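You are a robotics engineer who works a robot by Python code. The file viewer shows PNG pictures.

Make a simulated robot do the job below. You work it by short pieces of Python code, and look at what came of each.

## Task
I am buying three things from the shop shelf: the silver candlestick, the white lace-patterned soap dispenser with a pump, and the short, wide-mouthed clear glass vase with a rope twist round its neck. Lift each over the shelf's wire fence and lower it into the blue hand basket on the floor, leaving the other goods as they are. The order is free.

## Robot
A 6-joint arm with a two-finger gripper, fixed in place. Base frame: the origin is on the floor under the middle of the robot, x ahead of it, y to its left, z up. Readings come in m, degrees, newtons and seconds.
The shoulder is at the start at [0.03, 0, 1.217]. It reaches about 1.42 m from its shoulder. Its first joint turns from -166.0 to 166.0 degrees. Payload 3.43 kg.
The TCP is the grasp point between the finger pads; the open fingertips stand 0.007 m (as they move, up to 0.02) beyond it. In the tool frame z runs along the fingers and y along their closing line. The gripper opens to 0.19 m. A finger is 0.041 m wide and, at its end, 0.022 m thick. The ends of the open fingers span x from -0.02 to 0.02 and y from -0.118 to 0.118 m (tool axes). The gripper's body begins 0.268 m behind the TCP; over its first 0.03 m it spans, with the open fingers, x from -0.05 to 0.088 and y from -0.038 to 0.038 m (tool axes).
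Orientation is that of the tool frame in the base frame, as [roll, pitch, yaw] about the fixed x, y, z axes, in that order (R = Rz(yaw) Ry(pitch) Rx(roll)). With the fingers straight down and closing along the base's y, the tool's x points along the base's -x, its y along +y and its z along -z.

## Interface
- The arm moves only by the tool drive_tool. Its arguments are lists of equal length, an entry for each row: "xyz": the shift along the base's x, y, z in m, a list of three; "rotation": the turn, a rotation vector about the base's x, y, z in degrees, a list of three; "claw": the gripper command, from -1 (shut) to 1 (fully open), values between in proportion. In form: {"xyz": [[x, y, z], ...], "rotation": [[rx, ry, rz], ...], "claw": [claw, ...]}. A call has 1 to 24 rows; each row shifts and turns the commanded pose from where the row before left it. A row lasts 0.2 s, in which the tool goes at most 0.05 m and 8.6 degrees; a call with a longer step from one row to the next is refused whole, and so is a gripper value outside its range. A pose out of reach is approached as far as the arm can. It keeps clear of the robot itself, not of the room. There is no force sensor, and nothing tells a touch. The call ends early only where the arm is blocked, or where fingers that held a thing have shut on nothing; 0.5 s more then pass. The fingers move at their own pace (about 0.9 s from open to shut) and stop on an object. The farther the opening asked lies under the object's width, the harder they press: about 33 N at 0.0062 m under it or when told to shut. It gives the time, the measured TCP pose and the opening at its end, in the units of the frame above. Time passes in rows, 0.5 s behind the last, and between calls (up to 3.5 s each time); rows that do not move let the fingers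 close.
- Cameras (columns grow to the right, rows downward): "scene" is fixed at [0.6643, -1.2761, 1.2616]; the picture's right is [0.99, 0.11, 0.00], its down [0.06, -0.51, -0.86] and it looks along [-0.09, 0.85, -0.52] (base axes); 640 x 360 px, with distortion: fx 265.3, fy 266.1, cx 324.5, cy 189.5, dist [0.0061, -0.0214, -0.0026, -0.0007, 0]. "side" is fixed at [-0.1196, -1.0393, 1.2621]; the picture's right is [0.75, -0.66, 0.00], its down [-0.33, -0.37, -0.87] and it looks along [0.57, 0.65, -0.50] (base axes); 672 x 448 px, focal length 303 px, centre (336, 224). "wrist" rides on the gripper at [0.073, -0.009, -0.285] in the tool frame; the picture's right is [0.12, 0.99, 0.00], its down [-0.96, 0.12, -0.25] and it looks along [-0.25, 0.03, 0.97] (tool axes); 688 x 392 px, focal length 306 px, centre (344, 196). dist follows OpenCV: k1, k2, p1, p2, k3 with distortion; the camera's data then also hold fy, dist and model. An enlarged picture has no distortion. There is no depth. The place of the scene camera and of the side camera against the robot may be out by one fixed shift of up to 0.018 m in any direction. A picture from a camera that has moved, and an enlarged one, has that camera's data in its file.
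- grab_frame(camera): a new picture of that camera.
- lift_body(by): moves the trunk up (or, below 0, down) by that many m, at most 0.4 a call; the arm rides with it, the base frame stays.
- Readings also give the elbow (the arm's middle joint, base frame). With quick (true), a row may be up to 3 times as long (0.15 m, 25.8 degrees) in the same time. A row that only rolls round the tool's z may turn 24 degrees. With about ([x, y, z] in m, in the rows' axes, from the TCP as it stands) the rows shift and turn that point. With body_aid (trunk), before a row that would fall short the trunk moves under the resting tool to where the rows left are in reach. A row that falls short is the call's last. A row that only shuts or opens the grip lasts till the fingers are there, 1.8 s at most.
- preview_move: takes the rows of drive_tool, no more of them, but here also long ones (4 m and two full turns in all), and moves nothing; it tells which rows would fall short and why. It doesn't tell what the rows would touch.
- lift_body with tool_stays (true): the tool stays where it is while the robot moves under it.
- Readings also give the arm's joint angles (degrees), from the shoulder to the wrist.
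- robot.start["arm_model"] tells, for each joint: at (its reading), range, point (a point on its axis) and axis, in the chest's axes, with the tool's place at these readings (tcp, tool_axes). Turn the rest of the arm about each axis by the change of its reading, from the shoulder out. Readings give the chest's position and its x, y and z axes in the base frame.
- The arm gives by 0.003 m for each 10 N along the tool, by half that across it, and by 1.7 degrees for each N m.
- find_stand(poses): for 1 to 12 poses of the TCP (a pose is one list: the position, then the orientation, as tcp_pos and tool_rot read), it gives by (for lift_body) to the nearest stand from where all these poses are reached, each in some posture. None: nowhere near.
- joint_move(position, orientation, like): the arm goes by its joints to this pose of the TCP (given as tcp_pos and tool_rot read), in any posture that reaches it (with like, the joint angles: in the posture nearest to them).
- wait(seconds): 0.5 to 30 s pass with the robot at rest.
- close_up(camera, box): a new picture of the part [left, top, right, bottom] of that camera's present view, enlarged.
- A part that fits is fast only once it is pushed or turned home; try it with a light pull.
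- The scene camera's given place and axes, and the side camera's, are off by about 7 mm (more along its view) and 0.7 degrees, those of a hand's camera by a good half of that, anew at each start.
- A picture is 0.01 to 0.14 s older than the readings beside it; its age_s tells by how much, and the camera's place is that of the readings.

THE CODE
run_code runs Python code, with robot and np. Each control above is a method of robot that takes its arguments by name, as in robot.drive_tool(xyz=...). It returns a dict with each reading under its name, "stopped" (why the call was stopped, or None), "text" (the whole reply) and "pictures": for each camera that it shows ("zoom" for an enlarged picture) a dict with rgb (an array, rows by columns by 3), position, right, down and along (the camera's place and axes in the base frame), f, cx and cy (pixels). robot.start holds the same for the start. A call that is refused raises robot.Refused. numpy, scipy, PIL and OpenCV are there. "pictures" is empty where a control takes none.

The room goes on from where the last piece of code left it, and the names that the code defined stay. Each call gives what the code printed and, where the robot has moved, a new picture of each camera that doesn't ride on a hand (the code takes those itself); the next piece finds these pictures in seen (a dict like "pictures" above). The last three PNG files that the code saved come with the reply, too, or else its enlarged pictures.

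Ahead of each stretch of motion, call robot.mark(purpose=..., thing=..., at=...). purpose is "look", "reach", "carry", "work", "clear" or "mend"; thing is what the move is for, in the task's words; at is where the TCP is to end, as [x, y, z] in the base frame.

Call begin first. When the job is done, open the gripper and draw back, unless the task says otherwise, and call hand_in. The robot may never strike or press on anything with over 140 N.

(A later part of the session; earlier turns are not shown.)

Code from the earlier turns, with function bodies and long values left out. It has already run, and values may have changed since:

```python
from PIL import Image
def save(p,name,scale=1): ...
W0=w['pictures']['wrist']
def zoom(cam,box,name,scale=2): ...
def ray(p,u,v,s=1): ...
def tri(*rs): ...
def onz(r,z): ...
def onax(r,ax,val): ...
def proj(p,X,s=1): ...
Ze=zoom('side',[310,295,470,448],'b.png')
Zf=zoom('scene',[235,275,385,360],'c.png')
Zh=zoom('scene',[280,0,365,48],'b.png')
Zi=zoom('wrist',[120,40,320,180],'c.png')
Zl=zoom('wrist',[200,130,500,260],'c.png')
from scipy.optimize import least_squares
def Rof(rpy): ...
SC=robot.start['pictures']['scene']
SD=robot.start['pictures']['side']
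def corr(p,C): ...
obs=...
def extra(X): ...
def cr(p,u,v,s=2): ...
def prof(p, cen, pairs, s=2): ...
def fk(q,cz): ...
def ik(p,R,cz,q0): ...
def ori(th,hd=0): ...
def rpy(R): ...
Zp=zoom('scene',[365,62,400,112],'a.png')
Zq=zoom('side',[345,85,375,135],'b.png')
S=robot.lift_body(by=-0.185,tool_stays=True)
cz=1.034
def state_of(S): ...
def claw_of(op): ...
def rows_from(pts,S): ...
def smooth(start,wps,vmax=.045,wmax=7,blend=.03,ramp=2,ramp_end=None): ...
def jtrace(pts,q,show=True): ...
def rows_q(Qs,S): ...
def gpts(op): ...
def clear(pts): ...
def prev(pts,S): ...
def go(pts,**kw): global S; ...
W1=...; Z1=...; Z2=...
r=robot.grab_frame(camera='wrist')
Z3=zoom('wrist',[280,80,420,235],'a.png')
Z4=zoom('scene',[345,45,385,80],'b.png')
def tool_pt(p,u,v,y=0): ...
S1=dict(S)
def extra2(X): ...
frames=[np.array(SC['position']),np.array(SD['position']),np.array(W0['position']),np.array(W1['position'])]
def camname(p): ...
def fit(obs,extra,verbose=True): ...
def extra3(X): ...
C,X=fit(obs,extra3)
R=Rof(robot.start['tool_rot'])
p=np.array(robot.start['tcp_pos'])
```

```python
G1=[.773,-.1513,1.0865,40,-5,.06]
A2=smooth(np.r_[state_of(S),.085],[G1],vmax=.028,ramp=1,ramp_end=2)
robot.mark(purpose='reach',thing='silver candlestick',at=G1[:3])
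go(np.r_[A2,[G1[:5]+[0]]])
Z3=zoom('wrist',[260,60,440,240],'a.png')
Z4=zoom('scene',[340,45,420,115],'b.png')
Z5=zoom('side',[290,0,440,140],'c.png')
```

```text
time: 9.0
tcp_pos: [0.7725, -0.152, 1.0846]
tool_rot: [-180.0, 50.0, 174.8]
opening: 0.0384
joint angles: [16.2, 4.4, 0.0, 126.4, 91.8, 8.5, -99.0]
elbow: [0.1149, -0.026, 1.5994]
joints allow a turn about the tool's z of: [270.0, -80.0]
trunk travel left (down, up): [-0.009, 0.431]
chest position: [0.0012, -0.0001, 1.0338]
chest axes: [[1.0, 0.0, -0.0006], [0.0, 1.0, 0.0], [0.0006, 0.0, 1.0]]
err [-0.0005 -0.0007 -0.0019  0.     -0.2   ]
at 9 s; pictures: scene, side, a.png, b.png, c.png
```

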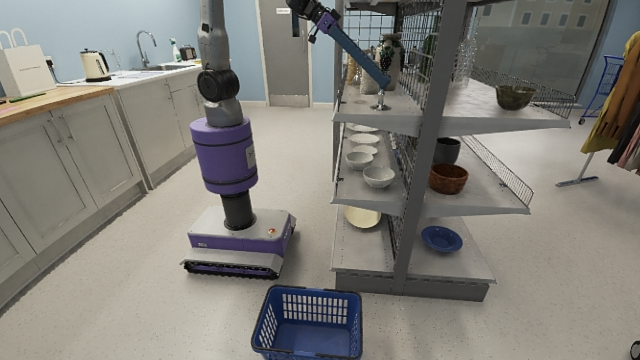

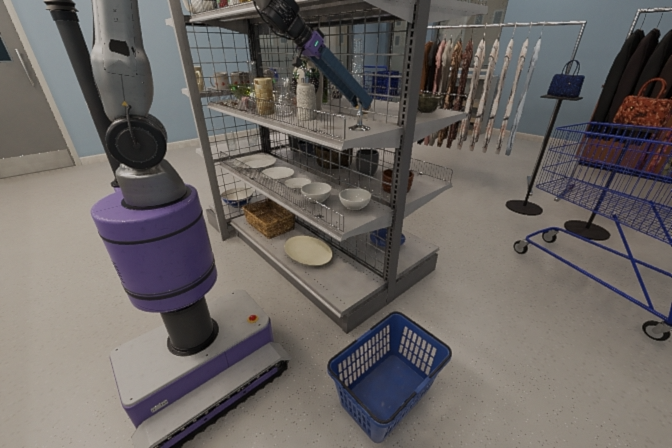

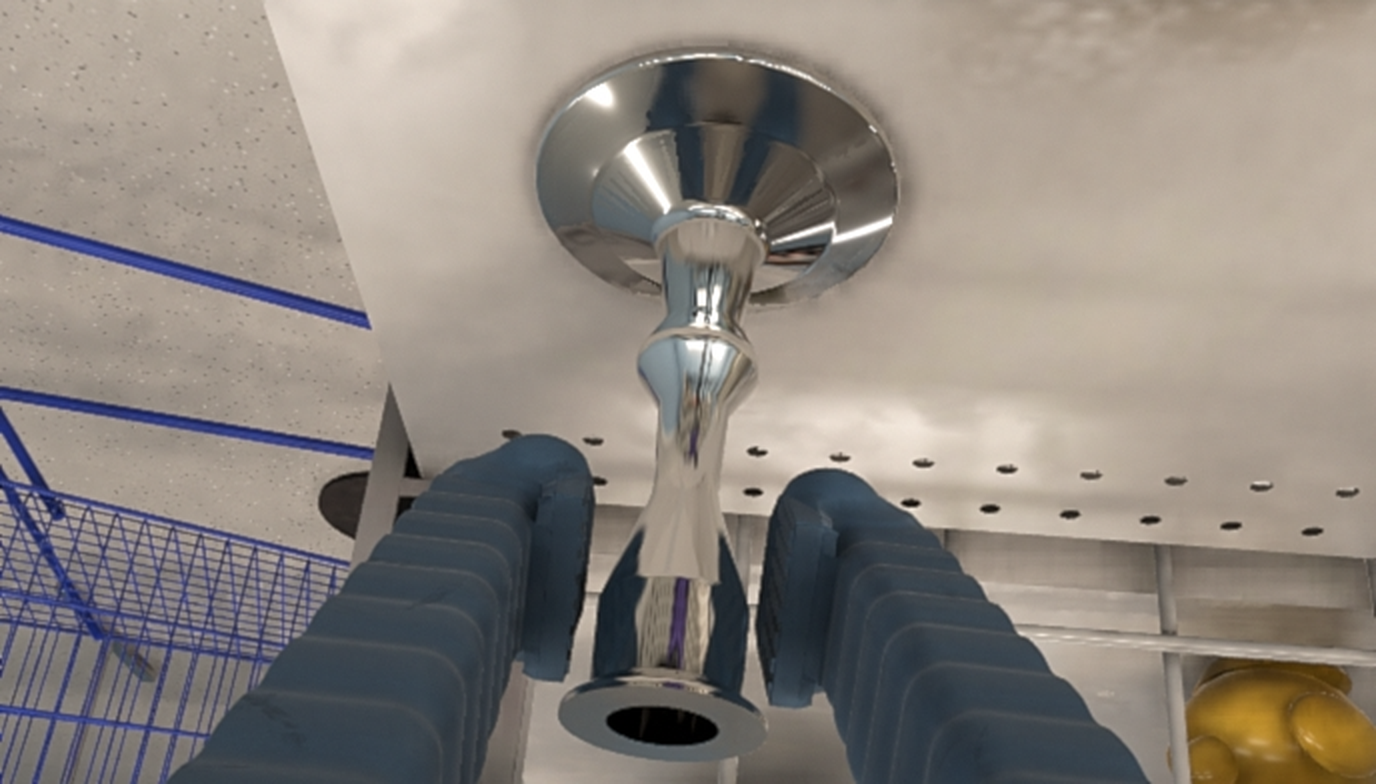

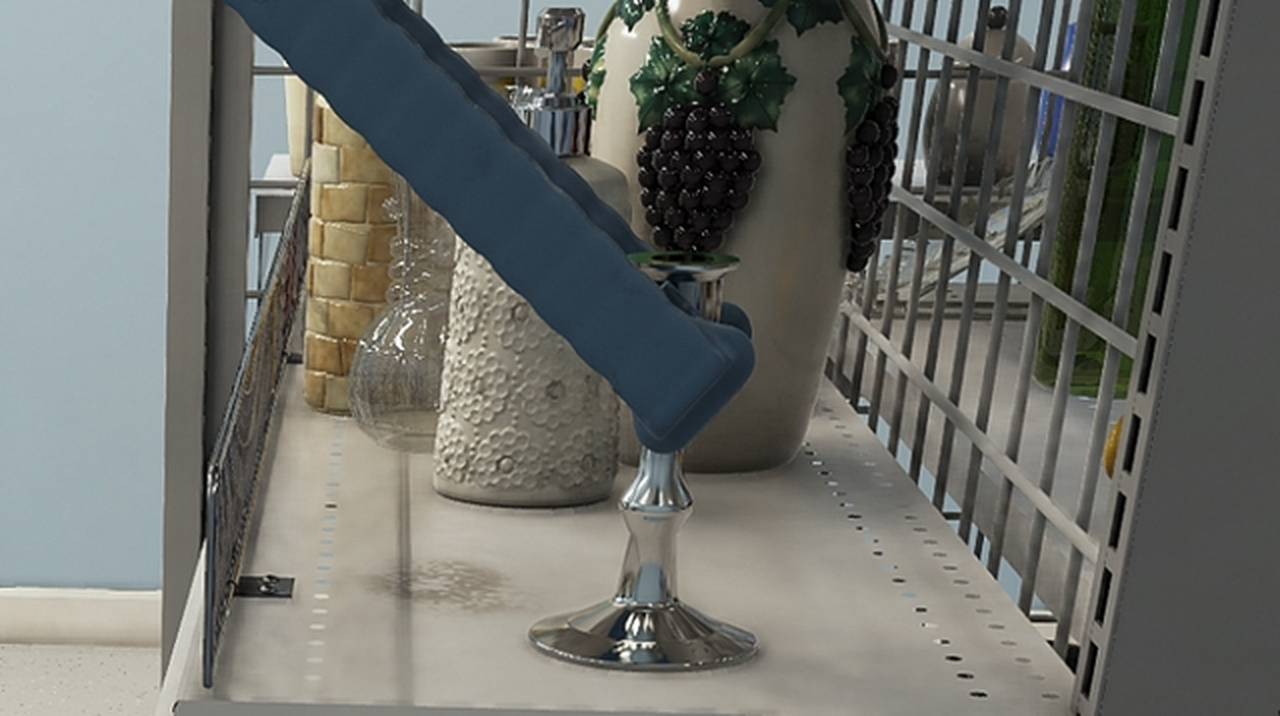

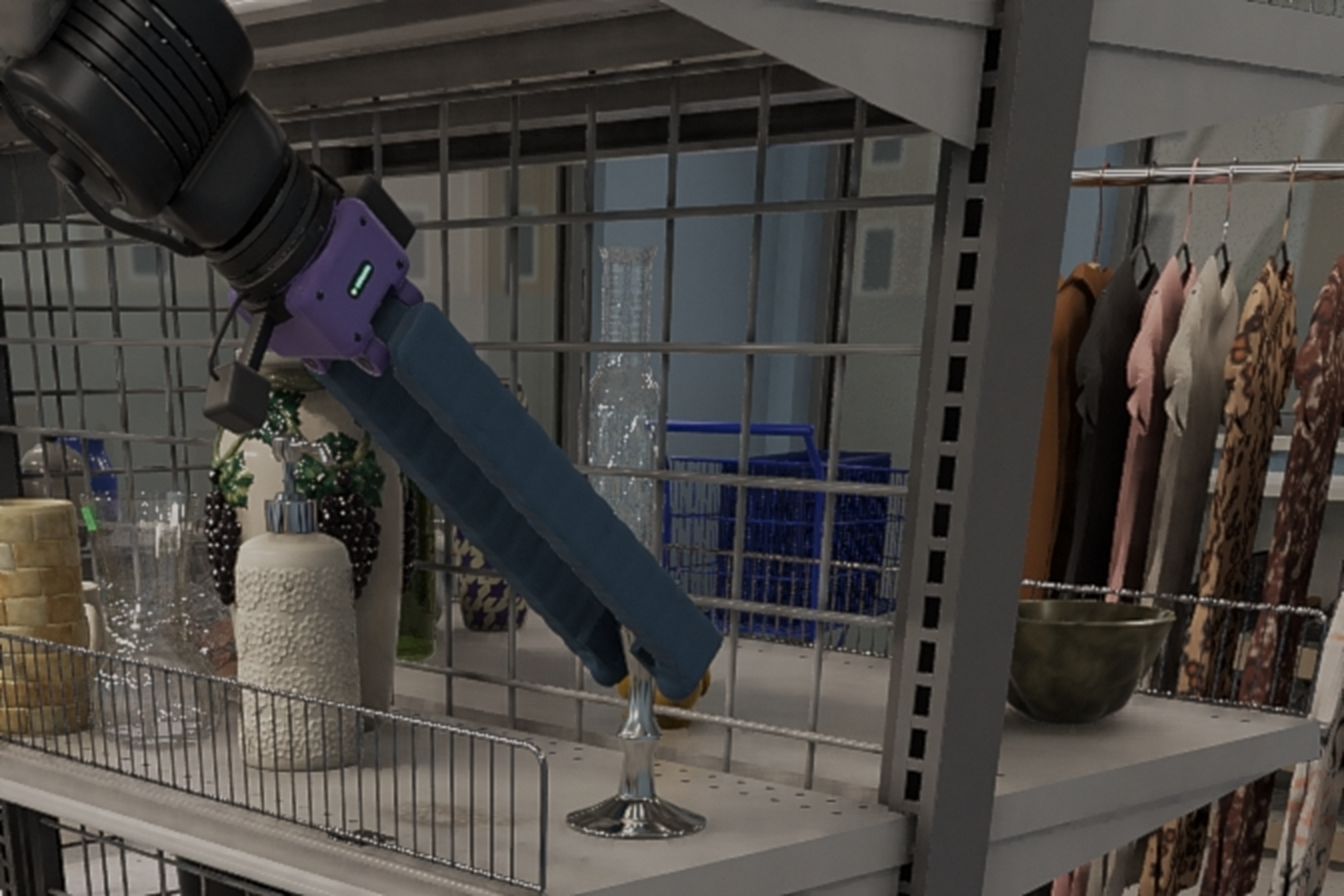

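```python
Sg1=dict(S); Zgrip1=Z3
def gpts(op):
    P=[]
    for a in np.linspace(-.02,.25,28):
        yo=np.interp(a,[0,.25],[op/2+.023,.04])
        P+=[[sx*.02,sy*yo,-a] for sx in(-1,1) for sy in(-1,1)]
    for a in (.25,.265,.283,.30):
        P+=[[x,y,-a] for x in(-.032,.032) for y in(-.038,0,.038)]
    for a in (.263,.28,.298):
        P+=[[-.052,y,-a] for y in(-.02,0,.02)]
    for a in (.285,.30,.315):
        P+=[[x,y,-a] for x in(.06,.09) for y in(-.025,.007)]
    for a in np.linspace(.30,.48,19):
        rr=np.interp(a,[.30,.34,.37,.48],[.038,.042,.068,.068])
        P+=[[rr*np.cos(t),rr*np.sin(t),-a] for t in np.linspace(0,2*np.pi,16,endpoint=False)]
    return np.array(P)
def singular(j1,j2,th):
    # pose at which the forearm lies along the tool
    from scipy.optimize import brentq
    f=lambda j4: np.degrees(np.arcsin(-fk([j1,j2,0,j4,0,0,0],cz)[1][2,2]))-th
    j4=brentq(f,90-j2,160-j2); P,R,_=fk([j1,j2,0,j4,0,0,0],cz)
    return np.r_[P,th,np.degrees(np.arctan2(R[1,2],R[0,2]))]
for a in ((36,0),(40,4),(42,8),(44,12)): print(a,singular(*a,40).round(3))
g=0
C1=smooth(np.r_[state_of(S),0],[[.768,-.151,1.11,40,-5,g],[.675,-.147,1.20,40,-13,g],[.60,-.16,1.20,40,-24,g],[.535,-.225,1.195,40,-38,g],[.555,-.345,1.15,40,-52,g],[.60,-.45,1.07,40,-48,g],[.62,-.55,.93,40,-32,g],[.635,-.58,.75,40,-15,g],[.645,-.57,.55,40,-3,g],[.645,-.565,.40,40,0,g]],blend=.02)
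D1=smooth(C1[-1],[[.645,-.56,.11,40,0,g]])
Q=jtrace(np.r_[C1,D1],S['joint angles'])
print(len(C1),clear(np.r_[C1,D1]))
print(prev(C1[:24],S));print(prev(np.r_[C1,D1[::3],D1[-1:]],S))
Z3=zoom('wrist',[260,60,440,240],'a.png',1)
```

```text
(36, 0) [  0.613  -0.424   1.097  40.    -35.986]
(40, 4) [  0.612  -0.489   1.092  40.    -39.985]
(42, 8) [  0.624  -0.535   1.085  40.    -41.985]
(44, 12) [  0.633  -0.583   1.075  40.    -43.984]
[0.768, -0.151, 1.099, 40.0, -5.336, 0.0] [ 16.   3. 126.  81.   8. -88.] 
[0.753, -0.15, 1.124, 40.0, -6.366, 0.0] [ 16.   0. 125.  57.   9. -63.] 
[0.721, -0.149, 1.155, 40.0, -9.007, 0.0] [ 15.  -4. 126.  26.  10. -30.] 
[0.689, -0.148, 1.185, 40.0, -11.91, 0.0] [ 13.  -9. 126.   5.  13.  -5.] 
[0.648, -0.152, 1.199, 40.0, -16.99, 0.0] [ 11. -14. 128. -17.  17.  21.] 
[0.605, -0.163, 1.2, 40.0, -23.53, 0.0] [  7. -17. 130. -35.  22.  44.] 
[0.571, -0.19, 1.198, 40.0, -30.367, 0.0] [  6. -19. 132. -44.  27.  57.] 
[0.543, -0.224, 1.193, 40.0, -37.151, 0.0] [  7. -20. 133. -49.  31.  65.] 
[0.542, -0.265, 1.18, 40.0, -42.687, 0.0] [ 10. -17. 133. -54.  31.  72.] 
[0.549, -0.306, 1.165, 40.0, -47.458, 0.0] [ 13. -13. 132. -59.  30.  79.] 
[0.557, -0.346, 1.147, 40.0, -51.006, 0.0] [ 17.  -9. 131. -65.  29.  85.] 
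[0.57, -0.381, 1.123, 40.0, -50.637, 0.0] [ 22.  -5. 132. -72.  23.  90.] 
[0.585, -0.414, 1.097, 40.0, -49.372, 0.0] [ 26.  -1. 132. -83.  18.  98.] 
[0.598, -0.446, 1.07, 40.0, -47.687, 0.0] [  31.    3.  131. -101.   13.  113.] 
[0.605, -0.474, 1.037, 40.0, -44.173, 0.0] [  36.    7.  132. -143.   10.  149.] 
[0.61, -0.499, 1.001, 40.0, -40.092, 0.0] [  41.   11.  132. -183.   13.  183.] 
[0.615, -0.525, 0.965, 40.0, -36.001, 0.0] [  46.   16.  131. -204.   19.  197.] 
[0.62, -0.547, 0.927, 40.0, -31.851, 0.0] [  50.   21.  130. -216.   24.  201.] 
[0.624, -0.558, 0.884, 40.0, -27.694, 0.0] [  53.   27.  129. -221.   29.  201.] 
[0.627, -0.565, 0.841, 40.0, -23.583, 0.0] [  55.   32.  127. -226.   34.  199.] 
[0.631, -0.572, 0.797, 40.0, -19.474, 0.0] [  57.   37.  125. -231.   37.  198.] 
[0.634, -0.578, 0.754, 40.0, -15.557, 0.0] [  59.   43.  122. -235.   40.  196.] 
[0.637, -0.578, 0.709, 40.0, -12.573, 0.0] [  60.   48.  120. -237.   42.  194.] 
[0.639, -0.576, 0.665, 40.0, -9.917, 0.0] [  60.   52.  117. -238.   44.  191.] 
[0.641, -0.574, 0.621, 40.0, -7.268, 0.0] [  61.   57.  114. -240.   45.  189.] 
[0.644, -0.571, 0.577, 40.0, -4.65, 0.0] [  61.   62.  111. -242.   46.  188.] 
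[0.645, -0.569, 0.533, 40.0, -2.741, 0.0] [  62.   66.  108. -244.   47.  187.] 
[0.645, -0.568, 0.488, 40.0, -1.77, 0.0] [  62.   71.  105. -244.   48.  185.] 
[0.645, -0.566, 0.444, 40.0, -0.885, 0.0] [  62.   75.  101. -244.   48.  184.] 
[0.645, -0.565, 0.415, 40.0, -0.295, 0.0] [  62.   78.   98. -244.   48.  184.] 
[0.645, -0.565, 0.4, 40.0, 0.0, 0.0] [  62.   80.   97. -245.   49.  184.] 
[0.645, -0.565, 0.386, 40.0, 0.0, 0.0] [  62.   81.   96. -245.   49.  184.] 
[0.645, -0.564, 0.359, 40.0, 0.0, 0.0] [  62.   84.   93. -244.   49.  183.] 
[0.645, -0.564, 0.317, 40.0, 0.0, 0.0] [  62.   88.   89. -244.   49.  183.] 
[0.645, -0.563, 0.276, 40.0, 0.0, 0.0] [  62.   92.   85. -245.   49.  184.] 
[0.645, -0.562, 0.234, 40.0, 0.0, 0.0] [  62.   96.   80. -245.   48.  185.] 
[0.645, -0.561, 0.193, 40.0, 0.0, 0.0] [  62.  101.   74. -246.   48.  186.] 
[0.645, -0.561, 0.151, 40.0, 0.0, 0.0] [  62.  106.   67. -248.   47.  189.] 
[0.645, -0.56, 0.124, 40.0, 0.0, 0.0] [  62.  109.   62. -249.   46.  191.] 
[0.645, -0.56, 0.11, 40.0, 0.0, 0.0] [  62.  111.   60. -250.   46.  192.] 
31 {'upper': (0.029, 2), 'upfence': (0.077, 2), 'shelf': (0.09, 0), 'fence': (0.094, 9), 'rimL': (0.054, 39), 'rimF': (0.062, 37), 'rimN': (0.02, 39)}
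would fall short: row 16, 17, 18, 19, 20, 21, 22, 23, 24 (row 16: joint 4 at its end (1 is at the shoulder); short by 0.018 m and 2.0 degrees; another posture of the arm reaches the last pose; with body_aid the robot looks for a place from which the rows are in reach)
would fall short: row 11, 12, 13, 14, 15, 16, 17, 18, 19, 20, 21, 22, 23, 24 (row 11: joint 4 at its end (1 is at the shoulder); short by 0.02 m and 2.0 degrees; another posture of the arm reaches the last pose; with body_aid the robot looks for a place from which the rows are in reach)
at 9 s; pictures: scene, side, a.png
```

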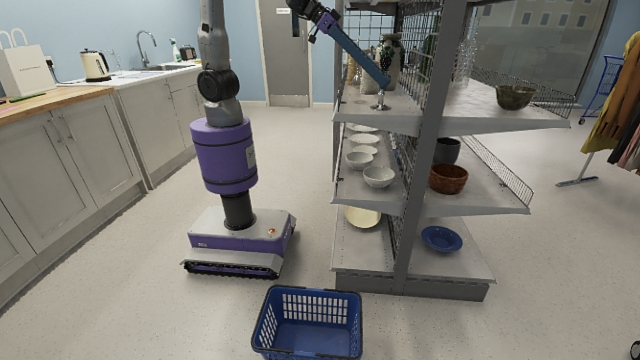

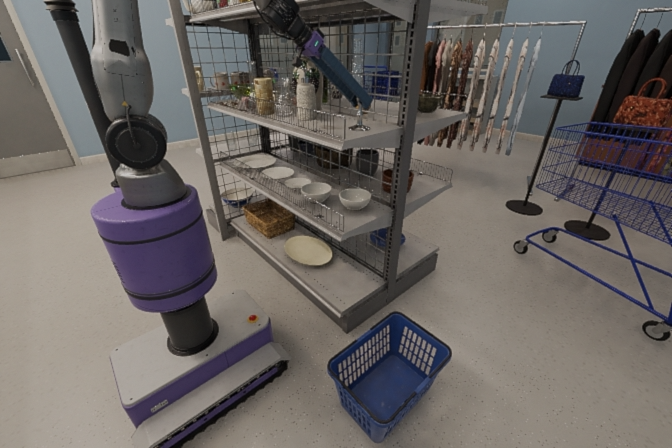

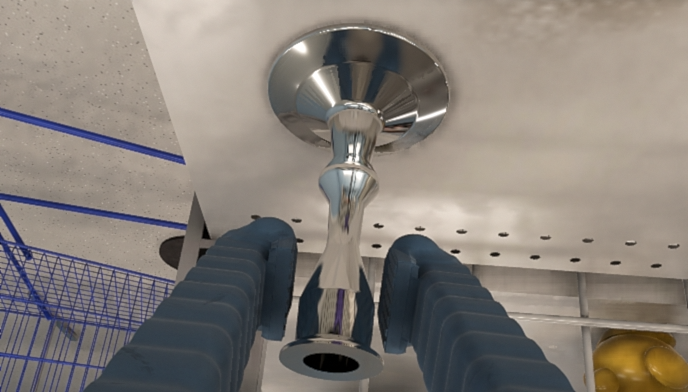

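```python
from scipy.optimize import brentq
def Kof(th): return brentq(lambda j4: np.degrees(np.arcsin(-fk([30,0,0,j4,0,0,0],cz)[1][2,2]))-th,100,170)
def u2w(j1,j2,a,b,th,g=0):
    q=[j1,j2,0,Kof(th)-j2+a,0,0,0]; P,R,pts=fk(q,cz); Wc=pts[5]
    return np.r_[Wc+ori(th,-j1+b)[:,2]*np.linalg.norm(P-Wc),th,-j1+b,g]
def cross(u0,u1,th,g=0,n=9):
    return [u2w(*(np.array(u0)+(np.array(u1)-u0)*t),th,g) for t in np.linspace(0,1,n)]
print(Kof(40),Kof(46),Kof(50))
mid=cross([21,-4.5,-8,-28],[53,32,8,28],40)
print(np.round(mid,3))
def carry1(db=0):
    m=np.array(mid);m[:,4]+=db
    return [[.768,-.151,1.11,40,-5,g],[.675,-.147,1.20,40,-13,g],[.60,-.16,1.20,40,-24,g],[.535,-.225,1.195,40,-38,g]]+m.tolist()+[[.66,-.61,.75,40,-10,g],[.645,-.565,.42,40,0,g]]
C1=smooth(np.r_[state_of(S),0],carry1(),blend=.02)
Q=jtrace(C1,S['joint angles'])
for db in (-2,-1,-.5,0,.5,1,2):
    P=smooth(np.r_[state_of(S),0],carry1(db),blend=.02)
    print(db,prev(np.r_[P[1:9:2],P[9:25],P[-1:],[[.645,-.56,.11,40,0,0]]],S)[:150])
```

```text
130.0298454031591 136.0298447269141 140.0298441892324
[[  0.601  -0.379   1.151  40.    -49.      0.   ]
 [  0.637  -0.409   1.136  40.    -46.      0.   ]
 [  0.669  -0.442   1.117  40.    -43.      0.   ]
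 [  0.694  -0.478   1.095  40.    -40.      0.   ]
 [  0.712  -0.515   1.07   40.    -37.      0.   ]
 [  0.724  -0.553   1.041  40.    -34.      0.   ]
 [  0.729  -0.591   1.01   40.    -31.      0.   ]
 [  0.726  -0.627   0.976  40.    -28.      0.   ]
 [  0.715  -0.663   0.939  40.    -25.      0.   ]]
[0.768, -0.151, 1.098, 40.0, -5.334, 0.0] [ 16.   3. 126.  81.   8. -88.] 
[0.753, -0.15, 1.123, 40.0, -6.351, 0.0] [ 16.   0. 125.  58.   9. -63.] 
[0.722, -0.149, 1.155, 40.0, -8.971, 0.0] [ 15.  -4. 126.  27.  10. -30.] 
[0.69, -0.148, 1.184, 40.0, -11.842, 0.0] [ 13.  -9. 126.   5.  13.  -6.] 
[0.649, -0.152, 1.199, 40.0, -16.825, 0.0] [ 11. -14. 128. -16.  17.  20.] 
[0.607, -0.162, 1.2, 40.0, -23.303, 0.0] [  7. -17. 130. -35.  22.  43.] 
[0.572, -0.188, 1.198, 40.0, -30.098, 0.0] [  6. -19. 132. -44.  27.  57.] 
[0.545, -0.222, 1.194, 40.0, -36.725, 0.0] [  7. -20. 133. -49.  30.  65.] 
[0.552, -0.264, 1.184, 40.0, -40.749, 0.0] [ 11. -17. 132. -52.  29.  68.] 
[0.568, -0.303, 1.173, 40.0, -43.554, 0.0] [ 15. -13. 131. -55.  26.  72.] 
[0.585, -0.342, 1.161, 40.0, -46.329, 0.0] [ 18.  -9. 129. -59.  25.  75.] 
[0.605, -0.379, 1.15, 40.0, -48.007, 0.0] [ 21.  -4. 126. -62.  23.  78.] 
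[0.635, -0.408, 1.136, 40.0, -46.134, 0.0] [ 25.  -0. 124. -64.  18.  77.] 
[0.663, -0.438, 1.119, 40.0, -43.455, 0.0] [ 29.   4. 122. -66.  13.  75.] 
[0.687, -0.469, 1.1, 40.0, -40.743, 0.0] [ 32.   8. 120. -68.   7.  73.] 
[0.706, -0.502, 1.078, 40.0, -38.02, 0.0] [ 36.  12. 117. -71.   2.  73.] 
[0.719, -0.536, 1.054, 40.0, -35.3, 0.0] [ 39.  16. 115. -69.  -3.  67.] 
[0.726, -0.57, 1.027, 40.0, -32.602, 0.0] [ 43.  20. 113. -72.  -8.  65.] 
[0.727, -0.603, 0.998, 40.0, -29.945, 0.0] [ 46.  24. 110. -74. -13.  63.] 
[0.723, -0.635, 0.968, 40.0, -27.338, 0.0] [ 50.  28. 108. -76. -18.  61.] 
[0.713, -0.656, 0.931, 40.0, -24.4, 0.0] [ 53.  32. 107. -76. -22.  56.] 
[0.701, -0.649, 0.89, 40.0, -21.103, 0.0] [ 55.  35. 109. -72. -27.  47.] 
[0.689, -0.638, 0.849, 40.0, -17.865, 0.0] [ 57.  38. 111. -70. -31.  40.] 
[0.677, -0.626, 0.808, 40.0, -14.627, 0.0] [ 58.  41. 112. -69. -34.  34.] 
[0.666, -0.615, 0.767, 40.0, -11.466, 0.0] [ 60.  44. 113. -69. -38.  29.] 
[0.659, -0.607, 0.725, 40.0, -9.278, 0.0] [ 60.  48. 113. -68. -40.  24.] 
[0.657, -0.601, 0.681, 40.0, -7.915, 0.0] [ 61.  52. 112. -66. -42.  19.] 
[0.655, -0.595, 0.638, 40.0, -6.596, 0.0] [ 61.  56. 111. -65. -43.  15.] 
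[0.653, -0.589, 0.594, 40.0, -5.277, 0.0] [ 61.  61. 109. -64. -45.  12.] 
[0.651, -0.583, 0.551, 40.0, -3.958, 0.0] [ 62.  65. 107. -64. -46.   9.] 
[0.649, -0.577, 0.507, 40.0, -2.638, 0.0] [ 62.  69. 105. -64. -47.   7.] 
[0.647, -0.571, 0.464, 40.0, -1.319, 0.0] [ 62.  73. 102. -64. -48.   5.] 
[0.646, -0.567, 0.435, 40.0, -0.44, 0.0] [ 62.  76. 100. -65. -48.   5.] 
[0.645, -0.565, 0.42, 40.0, 0.0, 0.0] [ 62.  78.  99. -65. -48.   4.] 
-2 every row is in reach
-1 every row is in reach
-0.5 every row is in reach
0 would fall short: row 12, 13, 14 (row 12: the arm can't take that pose from this posture; short by 0.031 m and 2.0 degrees; another posture of the arm
0.5 would fall short: row 12 (row 12: the arm can't take that pose from this posture; short by 0.039 m and 3.0 degrees; another posture of the arm reaches
1 would fall short: row 12, 13, 14, 15, 16, 17, 18, 19, 22 (row 12: the arm can't take that pose from this posture; short by 0.041 m and 3.0 degrees; an
2 would fall short: row 11, 12, 13, 14, 22 (row 11: the arm can't take that pose from this posture; short by 0.007 m and 1.0 degrees; another posture of
at 9 s; pictures: scene, side
```

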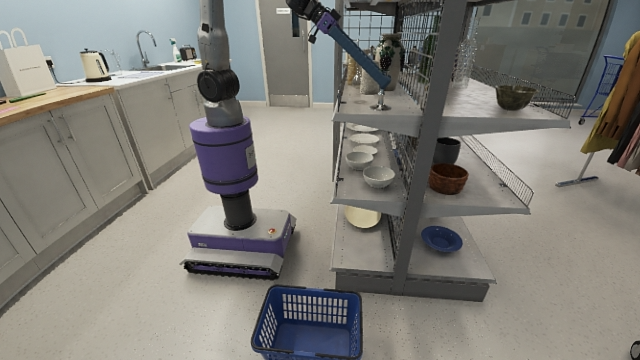

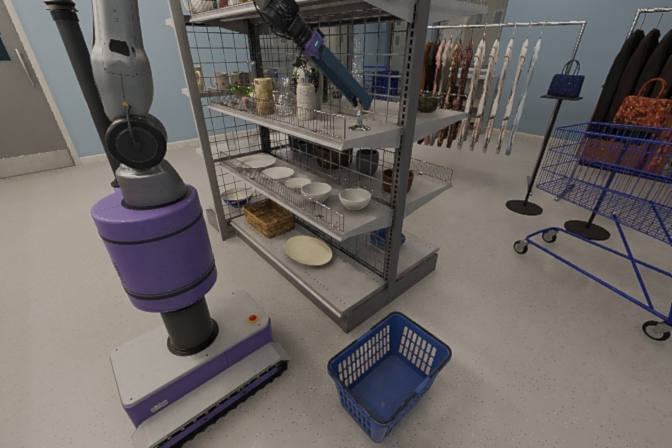

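```python
wp1=[[.768,-.151,1.11,40,-5,g],[.675,-.147,1.20,40,-12,g],[.60,-.16,1.205,40,-21,g],[.54,-.225,1.205,40,-33,g],[.60,-.375,1.195,40,-48,g],[.665,-.45,1.17,40,-36,g],[.675,-.52,1.10,40,-17,g],[.665,-.57,.95,40,0,g],[.65,-.585,.65,40,11,g],[.645,-.58,.40,40,12,g]]
C1=smooth(np.r_[state_of(S),0],wp1,blend=.02,vmax=.048)
D1=smooth(C1[-1],[[.643,-.565,.25,40,12,g],[.643,-.56,.11,40,8,g]])
Q=jtrace(np.r_[C1,D1],S['joint angles'])
print(len(C1),clear(np.r_[C1,D1]))
print(prev(C1[:24],S));print(prev(np.r_[C1[1:20:2],C1[20::3],D1],S))
```

```text
[0.768, -0.151, 1.099, 40.0, -5.318, 0.0] [ 16.   3. 126.  80.   8. -87.] 
[0.751, -0.15, 1.125, 40.0, -6.307, 0.0] [ 16.   0. 125.  56.   9. -62.] 
[0.718, -0.149, 1.158, 40.0, -8.763, 0.0] [ 15.  -5. 126.  27.  10. -31.] 
[0.683, -0.148, 1.189, 40.0, -11.53, 0.0] [ 14. -10. 126.   7.  14.  -9.] 
[0.639, -0.153, 1.202, 40.0, -16.304, 0.0] [ 12. -15. 128. -12.  17.  14.] 
[0.596, -0.169, 1.205, 40.0, -22.21, 0.0] [ 10. -19. 131. -27.  21.  33.] 
[0.562, -0.201, 1.205, 40.0, -28.578, 0.0] [ 11. -21. 132. -35.  24.  44.] 
[0.549, -0.244, 1.204, 40.0, -34.767, 0.0] [ 14. -20. 131. -40.  26.  51.] 
[0.565, -0.287, 1.201, 40.0, -39.246, 0.0] [ 17. -16. 129. -44.  25.  56.] 
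[0.582, -0.331, 1.198, 40.0, -43.558, 0.0] [ 19. -11. 126. -47.  26.  61.] 
[0.602, -0.373, 1.194, 40.0, -46.331, 0.0] [ 22.  -7. 123. -49.  25.  62.] 
[0.629, -0.409, 1.184, 40.0, -42.558, 0.0] [ 28.  -3. 121. -40.  18.  48.] 
[0.658, -0.444, 1.17, 40.0, -36.743, 0.0] [ 34.   1. 118. -10.  11.  12.] 
[0.668, -0.472, 1.148, 40.0, -29.941, 0.0] [ 41.   5. 117.  43.  12. -49.] 
[0.672, -0.497, 1.123, 40.0, -23.138, 0.0] [ 47.   9. 115.  65.  20. -80.] 
[0.674, -0.521, 1.091, 40.0, -16.366, 0.0] [ 52.  14. 113.  72.  28. -95.] 
[0.671, -0.538, 1.047, 40.0, -11.019, 0.0] [  55.   19.  112.   77.   33. -106.] 
[0.669, -0.552, 1.003, 40.0, -6.013, 0.0] [  58.   24.  110.   78.   38. -114.] 
[0.666, -0.566, 0.959, 40.0, -1.29, 0.0] [  60.   29.  108.   77.   42. -120.] 
[0.663, -0.572, 0.912, 40.0, 1.362, 0.0] [  61.   34.  107.   79.   44. -126.] 
[0.661, -0.574, 0.866, 40.0, 3.084, 0.0] [  62.   38.  107.   81.   45. -132.] 
[0.658, -0.577, 0.819, 40.0, 4.791, 0.0] [  63.   42.  106.   83.   45. -137.] 
[0.656, -0.579, 0.773, 40.0, 6.497, 0.0] [  63.   46.  105.   84.   46. -142.] 
[0.654, -0.581, 0.726, 40.0, 8.203, 0.0] [  64.   51.  103.   85.   47. -145.] 
[0.652, -0.583, 0.68, 40.0, 9.89, 0.0] [  64.   55.  101.   85.   48. -148.] 
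[0.65, -0.585, 0.633, 40.0, 10.995, 0.0] [  64.   60.   99.   86.   48. -151.] 
[0.649, -0.584, 0.587, 40.0, 11.254, 0.0] [  65.   64.   97.   87.   48. -155.] 
[0.648, -0.583, 0.54, 40.0, 11.44, 0.0] [  65.   68.   95.   89.   48. -158.] 
[0.647, -0.582, 0.493, 40.0, 11.627, 0.0] [  65.   73.   92.   90.   48. -160.] 
[0.646, -0.581, 0.447, 40.0, 11.813, 0.0] [  65.   77.   89.   91.   48. -161.] 
[0.645, -0.58, 0.416, 40.0, 11.938, 0.0] [  65.   80.   86.   92.   48. -162.] 
[0.645, -0.58, 0.4, 40.0, 12.0, 0.0] [  65.   82.   85.   92.   48. -162.] 
[0.645, -0.579, 0.386, 40.0, 12.0, 0.0] [  65.   83.   84.   92.   48. -163.] 
[0.644, -0.576, 0.359, 40.0, 12.0, 0.0] [  65.   86.   82.   92.   48. -163.] 
[0.644, -0.572, 0.317, 40.0, 11.996, 0.0] [  65.   90.   78.   93.   48. -164.] 
[0.643, -0.568, 0.276, 40.0, 11.908, 0.0] [  64.   94.   74.   93.   48. -164.] 
[0.643, -0.565, 0.235, 40.0, 11.392, 0.0] [  64.   98.   69.   93.   48. -163.] 
[0.643, -0.563, 0.193, 40.0, 10.363, 0.0] [  64.  103.   64.   94.   48. -163.] 
[0.643, -0.561, 0.152, 40.0, 9.186, 0.0] [  64.  107.   58.   94.   47. -161.] 
[0.643, -0.56, 0.124, 40.0, 8.395, 0.0] [  64.  111.   54.   94.   47. -160.] 
[0.643, -0.56, 0.11, 40.0, 8.0, 0.0] [  64.  112.   51.   94.   47. -159.] 
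32 {'upper': (0.029, 2), 'upfence': (0.077, 2), 'shelf': (0.091, 0), 'fence': (0.11, 0), 'rimF': (0.06, 36), 'rimL': (0.066, 38), 'rimN': (0.02, 40), 'rimR': (0.112, 40)}
every row is in reach
every row is in reach
at 9 s; pictures: scene, side
```

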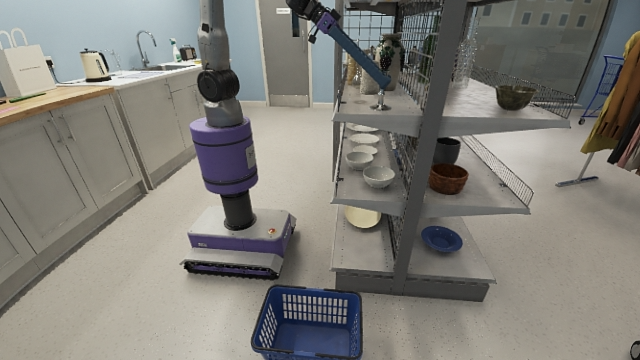

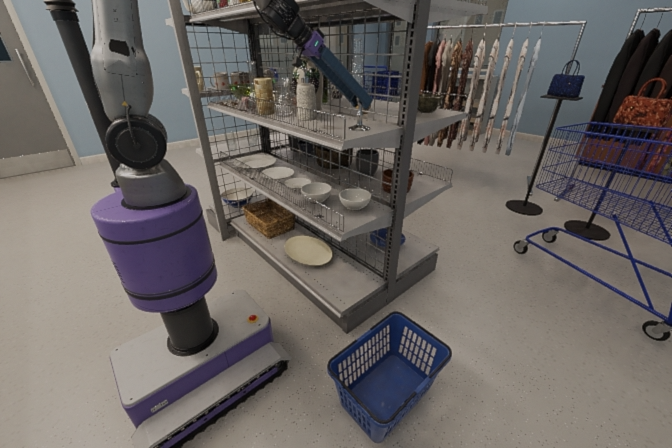

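```python
L1=smooth(np.r_[state_of(S),0],[[.768,-.151,1.11,40,-5,g],[.675,-.147,1.20,40,-12,g]],blend=.012,vmax=.04,ramp_end=1)
robot.mark(purpose='carry',thing='silver candlestick',at=[.643,-.56,.11])
go(L1)
Z3=zoom('wrist',[260,60,440,240],'a.png')
Z4=zoom('scene',[310,0,420,115],'b.png')
```

```text
time: 10.9
tcp_pos: [0.6757, -0.1438, 1.2002]
tool_rot: [179.7, 49.9, 168.0]
opening: 0.0384
joint angles: [13.6, -11.4, 0.0, 125.5, 5.1, 15.9, -5.9]
elbow: [-0.0378, 0.0175, 1.605]
joints allow a turn about the tool's z of: [180.0, -170.0]
trunk travel left (down, up): [-0.009, 0.431]
chest position: [0.0012, -0.0001, 1.0338]
chest axes: [[1.0, 0.0, -0.0007], [0.0, 1.0, 0.0], [0.0007, 0.0, 1.0]]
err [0.0007 0.0032 0.0002 0.0995 0.2295]
at 11 s; pictures: scene, side, a.png, b.png
```

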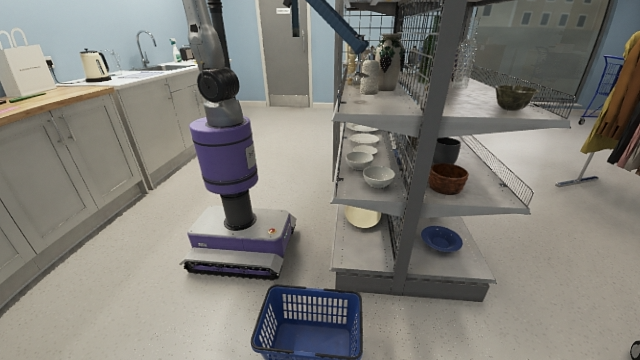

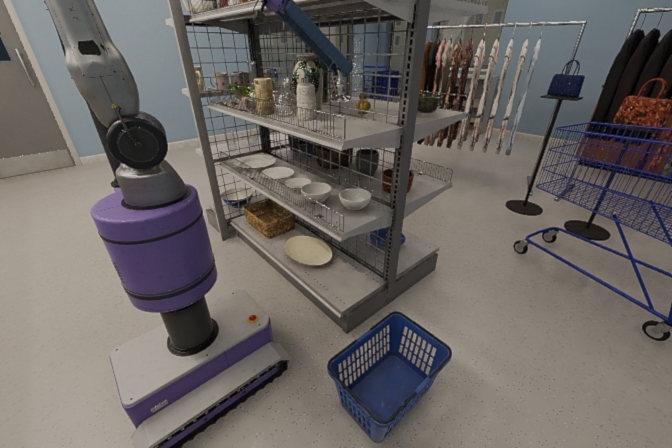

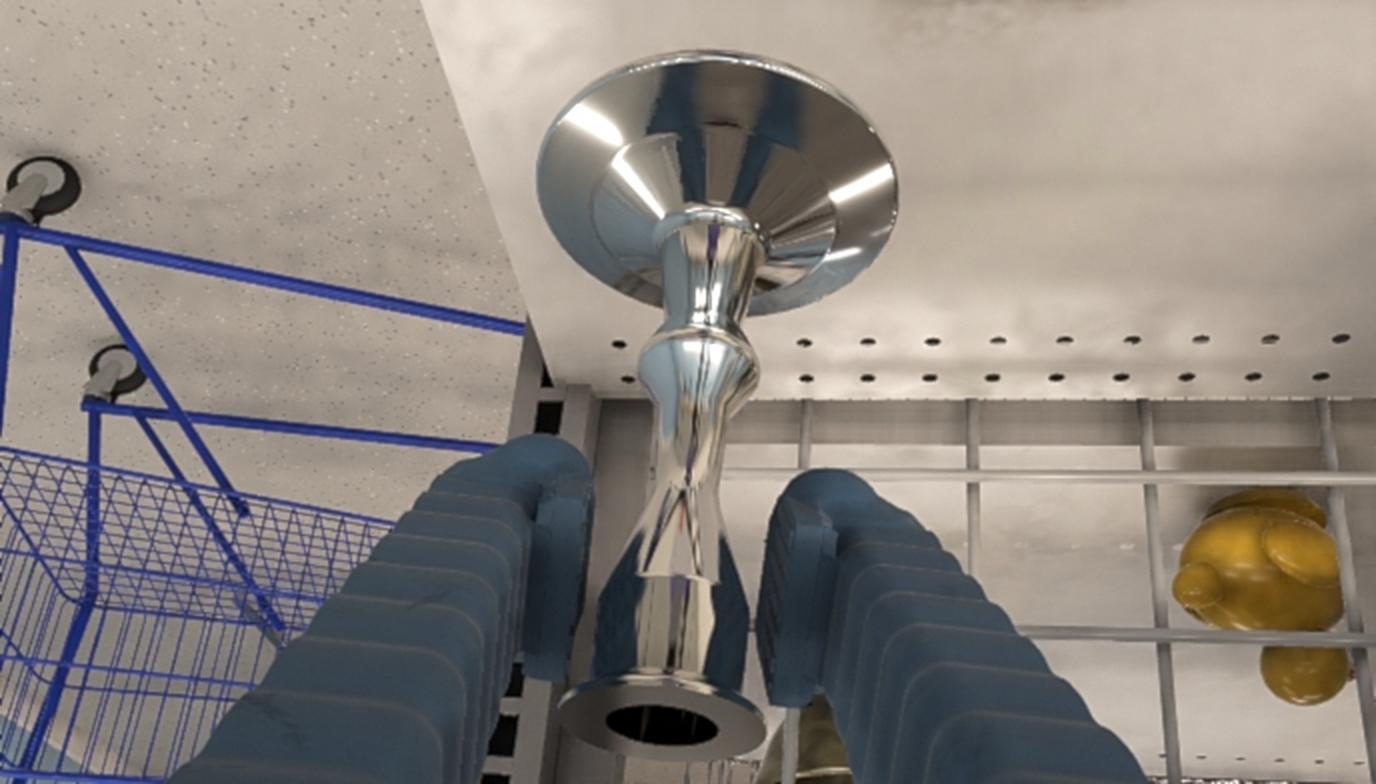

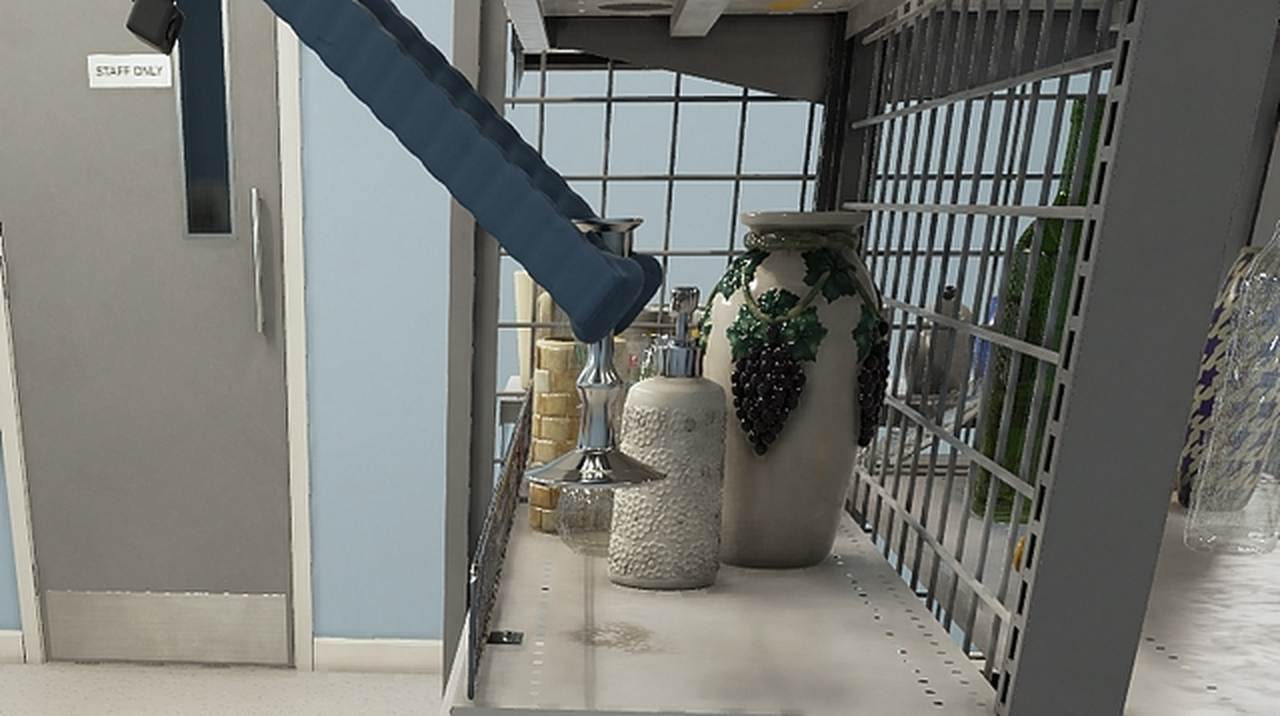

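```python
wp1=[[.60,-.16,1.205,40,-21,g],[.54,-.225,1.205,40,-33,g],[.60,-.375,1.205,40,-48,g],[.665,-.45,1.19,40,-36,g],[.675,-.52,1.12,40,-17,g],[.665,-.57,.95,40,0,g],[.65,-.585,.65,40,11,g],[.648,-.583,.58,40,12,g]]
C1=smooth(np.r_[state_of(S),0],wp1,blend=.02,vmax=.048)
t=prev(C1,S);print(len(C1),t,clear(C1))
if t.startswith('every') and len(C1)<=24:
    robot.mark(purpose='carry',thing='silver candlestick',at=[.643,-.56,.11])
    go(C1)
    W2=robot.grab_frame(camera='wrist')['pictures']['wrist'];save(W2,'a.png',2); S2=dict(S)
    Z3=zoom('wrist',[260,60,440,240],'b.png')
```

```text
25 every row is in reach {'upper': (0.045, 8), 'upfence': (0.082, 8), 'fence': (0.116, 1)}
at 11 s; pictures: scene, side
```

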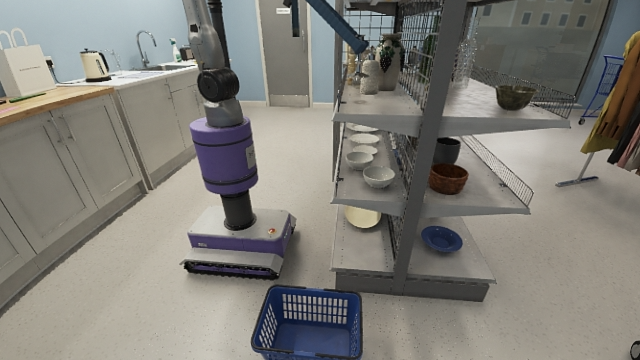

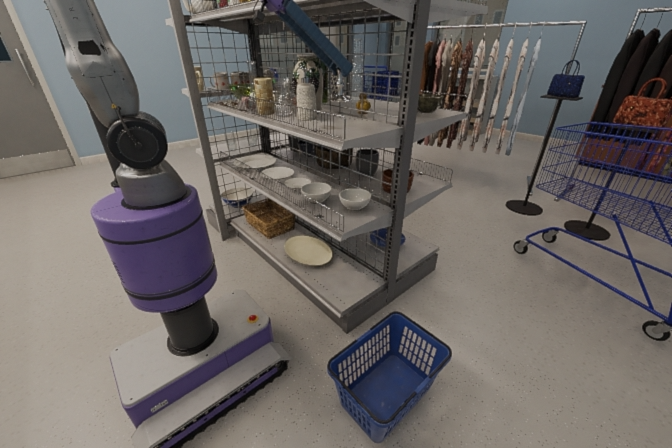

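```python
C1=smooth(np.r_[state_of(S),0],wp1,blend=.02,vmax=.049,ramp_end=1)
t=prev(C1,S);print(len(C1),t,clear(C1))
if t.startswith('every') and len(C1)<=24:
    robot.mark(purpose='carry',thing='silver candlestick',at=[.643,-.56,.11])
    go(C1)
    W2=robot.grab_frame(camera='wrist')['pictures']['wrist'];save(W2,'a.png',2); S2=dict(S)
    Z3=zoom('wrist',[260,60,440,240],'b.png')
```

```text
24 every row is in reach {'upper': (0.045, 8), 'upfence': (0.082, 8), 'fence': (0.116, 1)}
time: 17.2
tcp_pos: [0.6506, -0.5866, 0.5797]
tool_rot: [-179.8, 50.1, -168.1]
opening: 0.0384
joint angles: [64.7, 64.6, 0.0, 95.8, 86.7, 48.3, -154.5]
elbow: [0.2564, -0.4833, 1.2395]
joints allow a turn about the tool's z of: [320.0, -20.0]
trunk travel left (down, up): [-0.009, 0.431]
chest position: [0.0013, -0.0003, 1.0338]
chest axes: [[1.0, 0.0001, -0.0008], [-0.0001, 1.0, 0.0002], [0.0008, -0.0002, 1.0]]
err [ 0.0026 -0.0036 -0.0003 -0.1002 -0.2534]
at 17 s; pictures: scene, side, a.png, b.png
```

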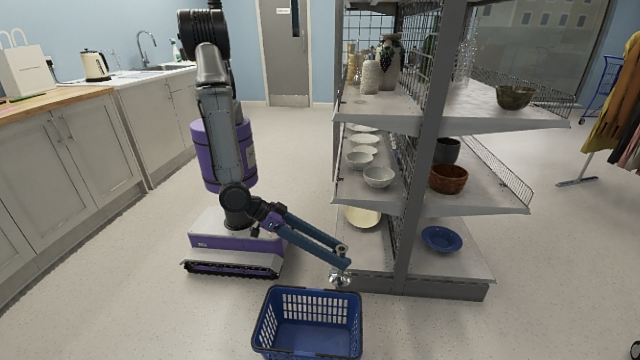

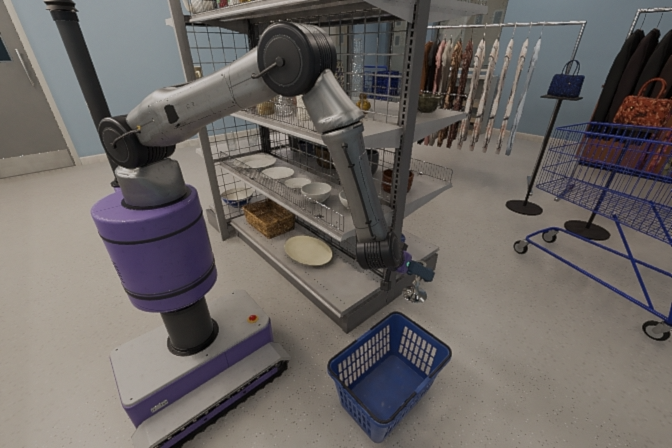

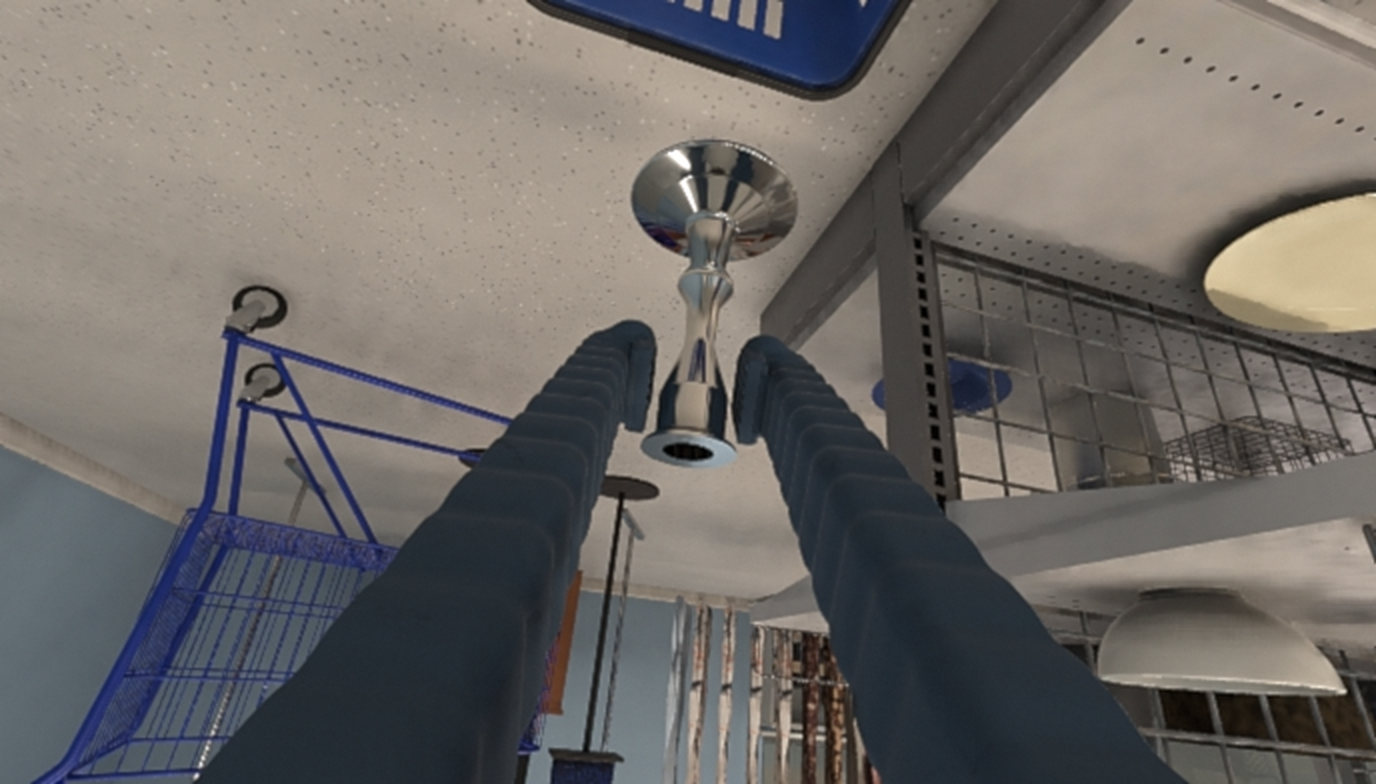

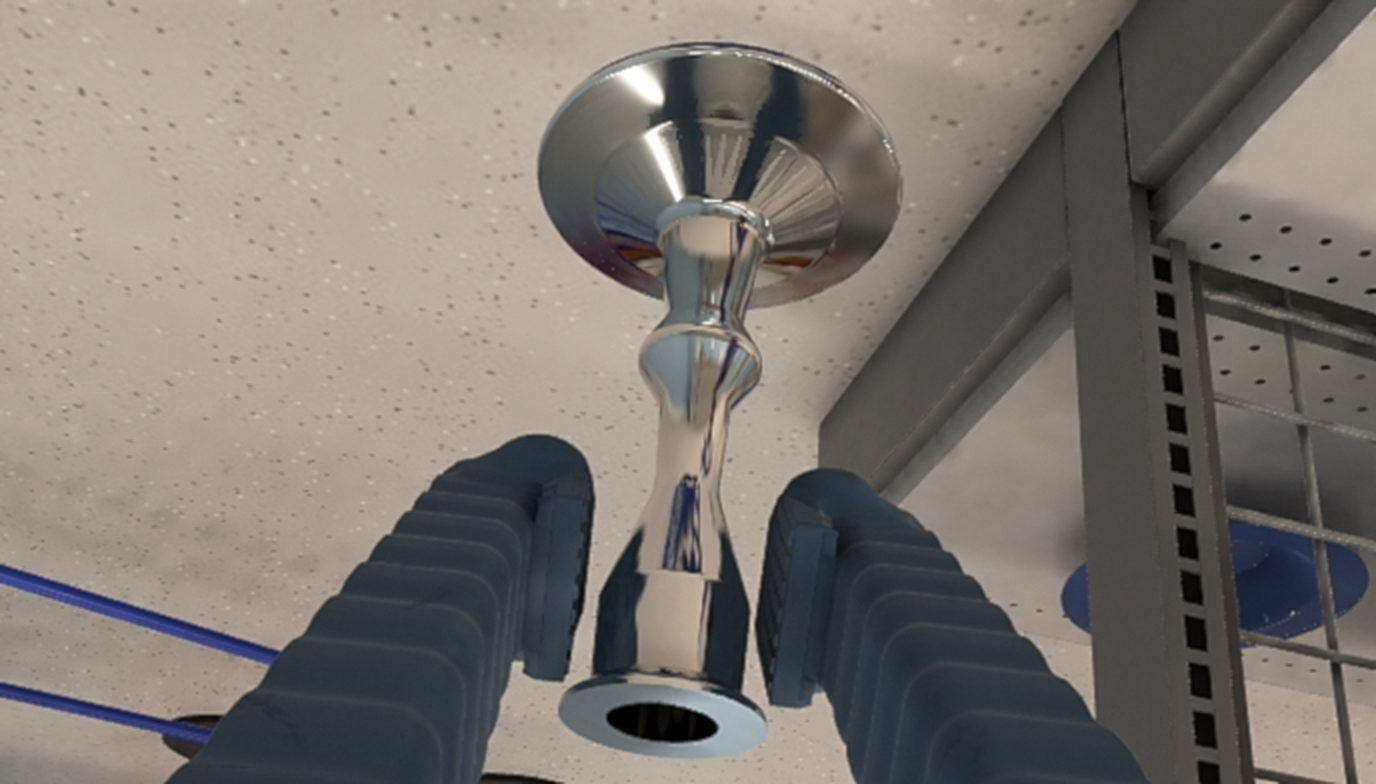

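```python
from PIL import ImageDraw
def held(Sg,P,Sn): return Rof(Sn['tool_rot'])@Rof(Sg['tool_rot']).T@(np.array(P)-Sg['tcp_pos'])+Sn['tcp_pos']
def overlay(p,pts,name,s=2,col='red',r=3):
    im=Image.fromarray(np.asarray(p['rgb']).astype(np.uint8)); im=im.resize((im.width*s,im.height*s),Image.LANCZOS); d=ImageDraw.Draw(im)
    for u,v in proj(corr(p,C),pts,s): d.ellipse([u-r,v-r,u+r,v+r],fill=col)
    im.save(name)
def circ(c,r,n=36): return np.array([[c[0]+r*np.cos(t),c[1]+r*np.sin(t),c[2]] for t in np.linspace(0,2*np.pi,n,endpoint=False)])
pts=np.array([held(Sg1,P,S) for P in np.r_[[X['ctop']],circ(X['cbase'],.045,24)]])
Z6=zoom('scene',[310,235,370,295],'a.png');overlay(Z6,pts,'a.png')
Z7=zoom('side',[385,250,445,310],'b.png');overlay(Z7,pts,'b.png')
print(pts[0],held(Sg1,X['cbase'],S))
for u,v in [(385,430),(420,405),(930,450),(968,490),(340,600),(965,680)]: print('bfloor scene',onz(cr(Zf,u,v),0.005))
for u,v in [(436,270),(460,242),(442,610),(470,643)]: print('bfloor wrist',onz(cr(Zi,u,v),0.005))
for u,v in [(245,300),(225,300),(1052,400),(680,132),(600,642)]: print('rim inner',onz(cr(Zf,u,v),0.23))
print(onz(cr(W2,680,50),.234),onz(cr(W2,885,37),.234),onz(cr(Zf,1068,400),.234))
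```

```text
[ 0.64795845 -0.58651977  0.61582177] [ 0.64839323 -0.58691807  0.4772847 ]
bfloor scene [ 0.3573 -0.5147  0.005 ]
bfloor scene [ 0.3741 -0.4973  0.005 ]
bfloor scene [ 0.6769 -0.4936  0.005 ]
bfloor scene [ 0.6996 -0.5153  0.005 ]
bfloor scene [ 0.3571 -0.6134  0.005 ]
bfloor scene [ 0.7005 -0.6196  0.005 ]
bfloor wrist [ 0.3857 -0.7069  0.005 ]
bfloor wrist [ 0.3606 -0.6862  0.005 ]
bfloor wrist [ 0.6756 -0.707   0.005 ]
bfloor wrist [ 0.7023 -0.6825  0.005 ]
rim inner [ 0.3237 -0.5901  0.23  ]
rim inner [ 0.3136 -0.5912  0.23  ]
rim inner [ 0.732  -0.6018  0.23  ]
rim inner [ 0.5302 -0.4659  0.23  ]
rim inner [ 0.5315 -0.7374  0.23  ]
[ 0.7366 -0.6063  0.234 ] [ 0.6714 -0.456   0.234 ] [ 0.7395 -0.6036  0.234 ]
at 17 s; pictures: a.png, b.png
```

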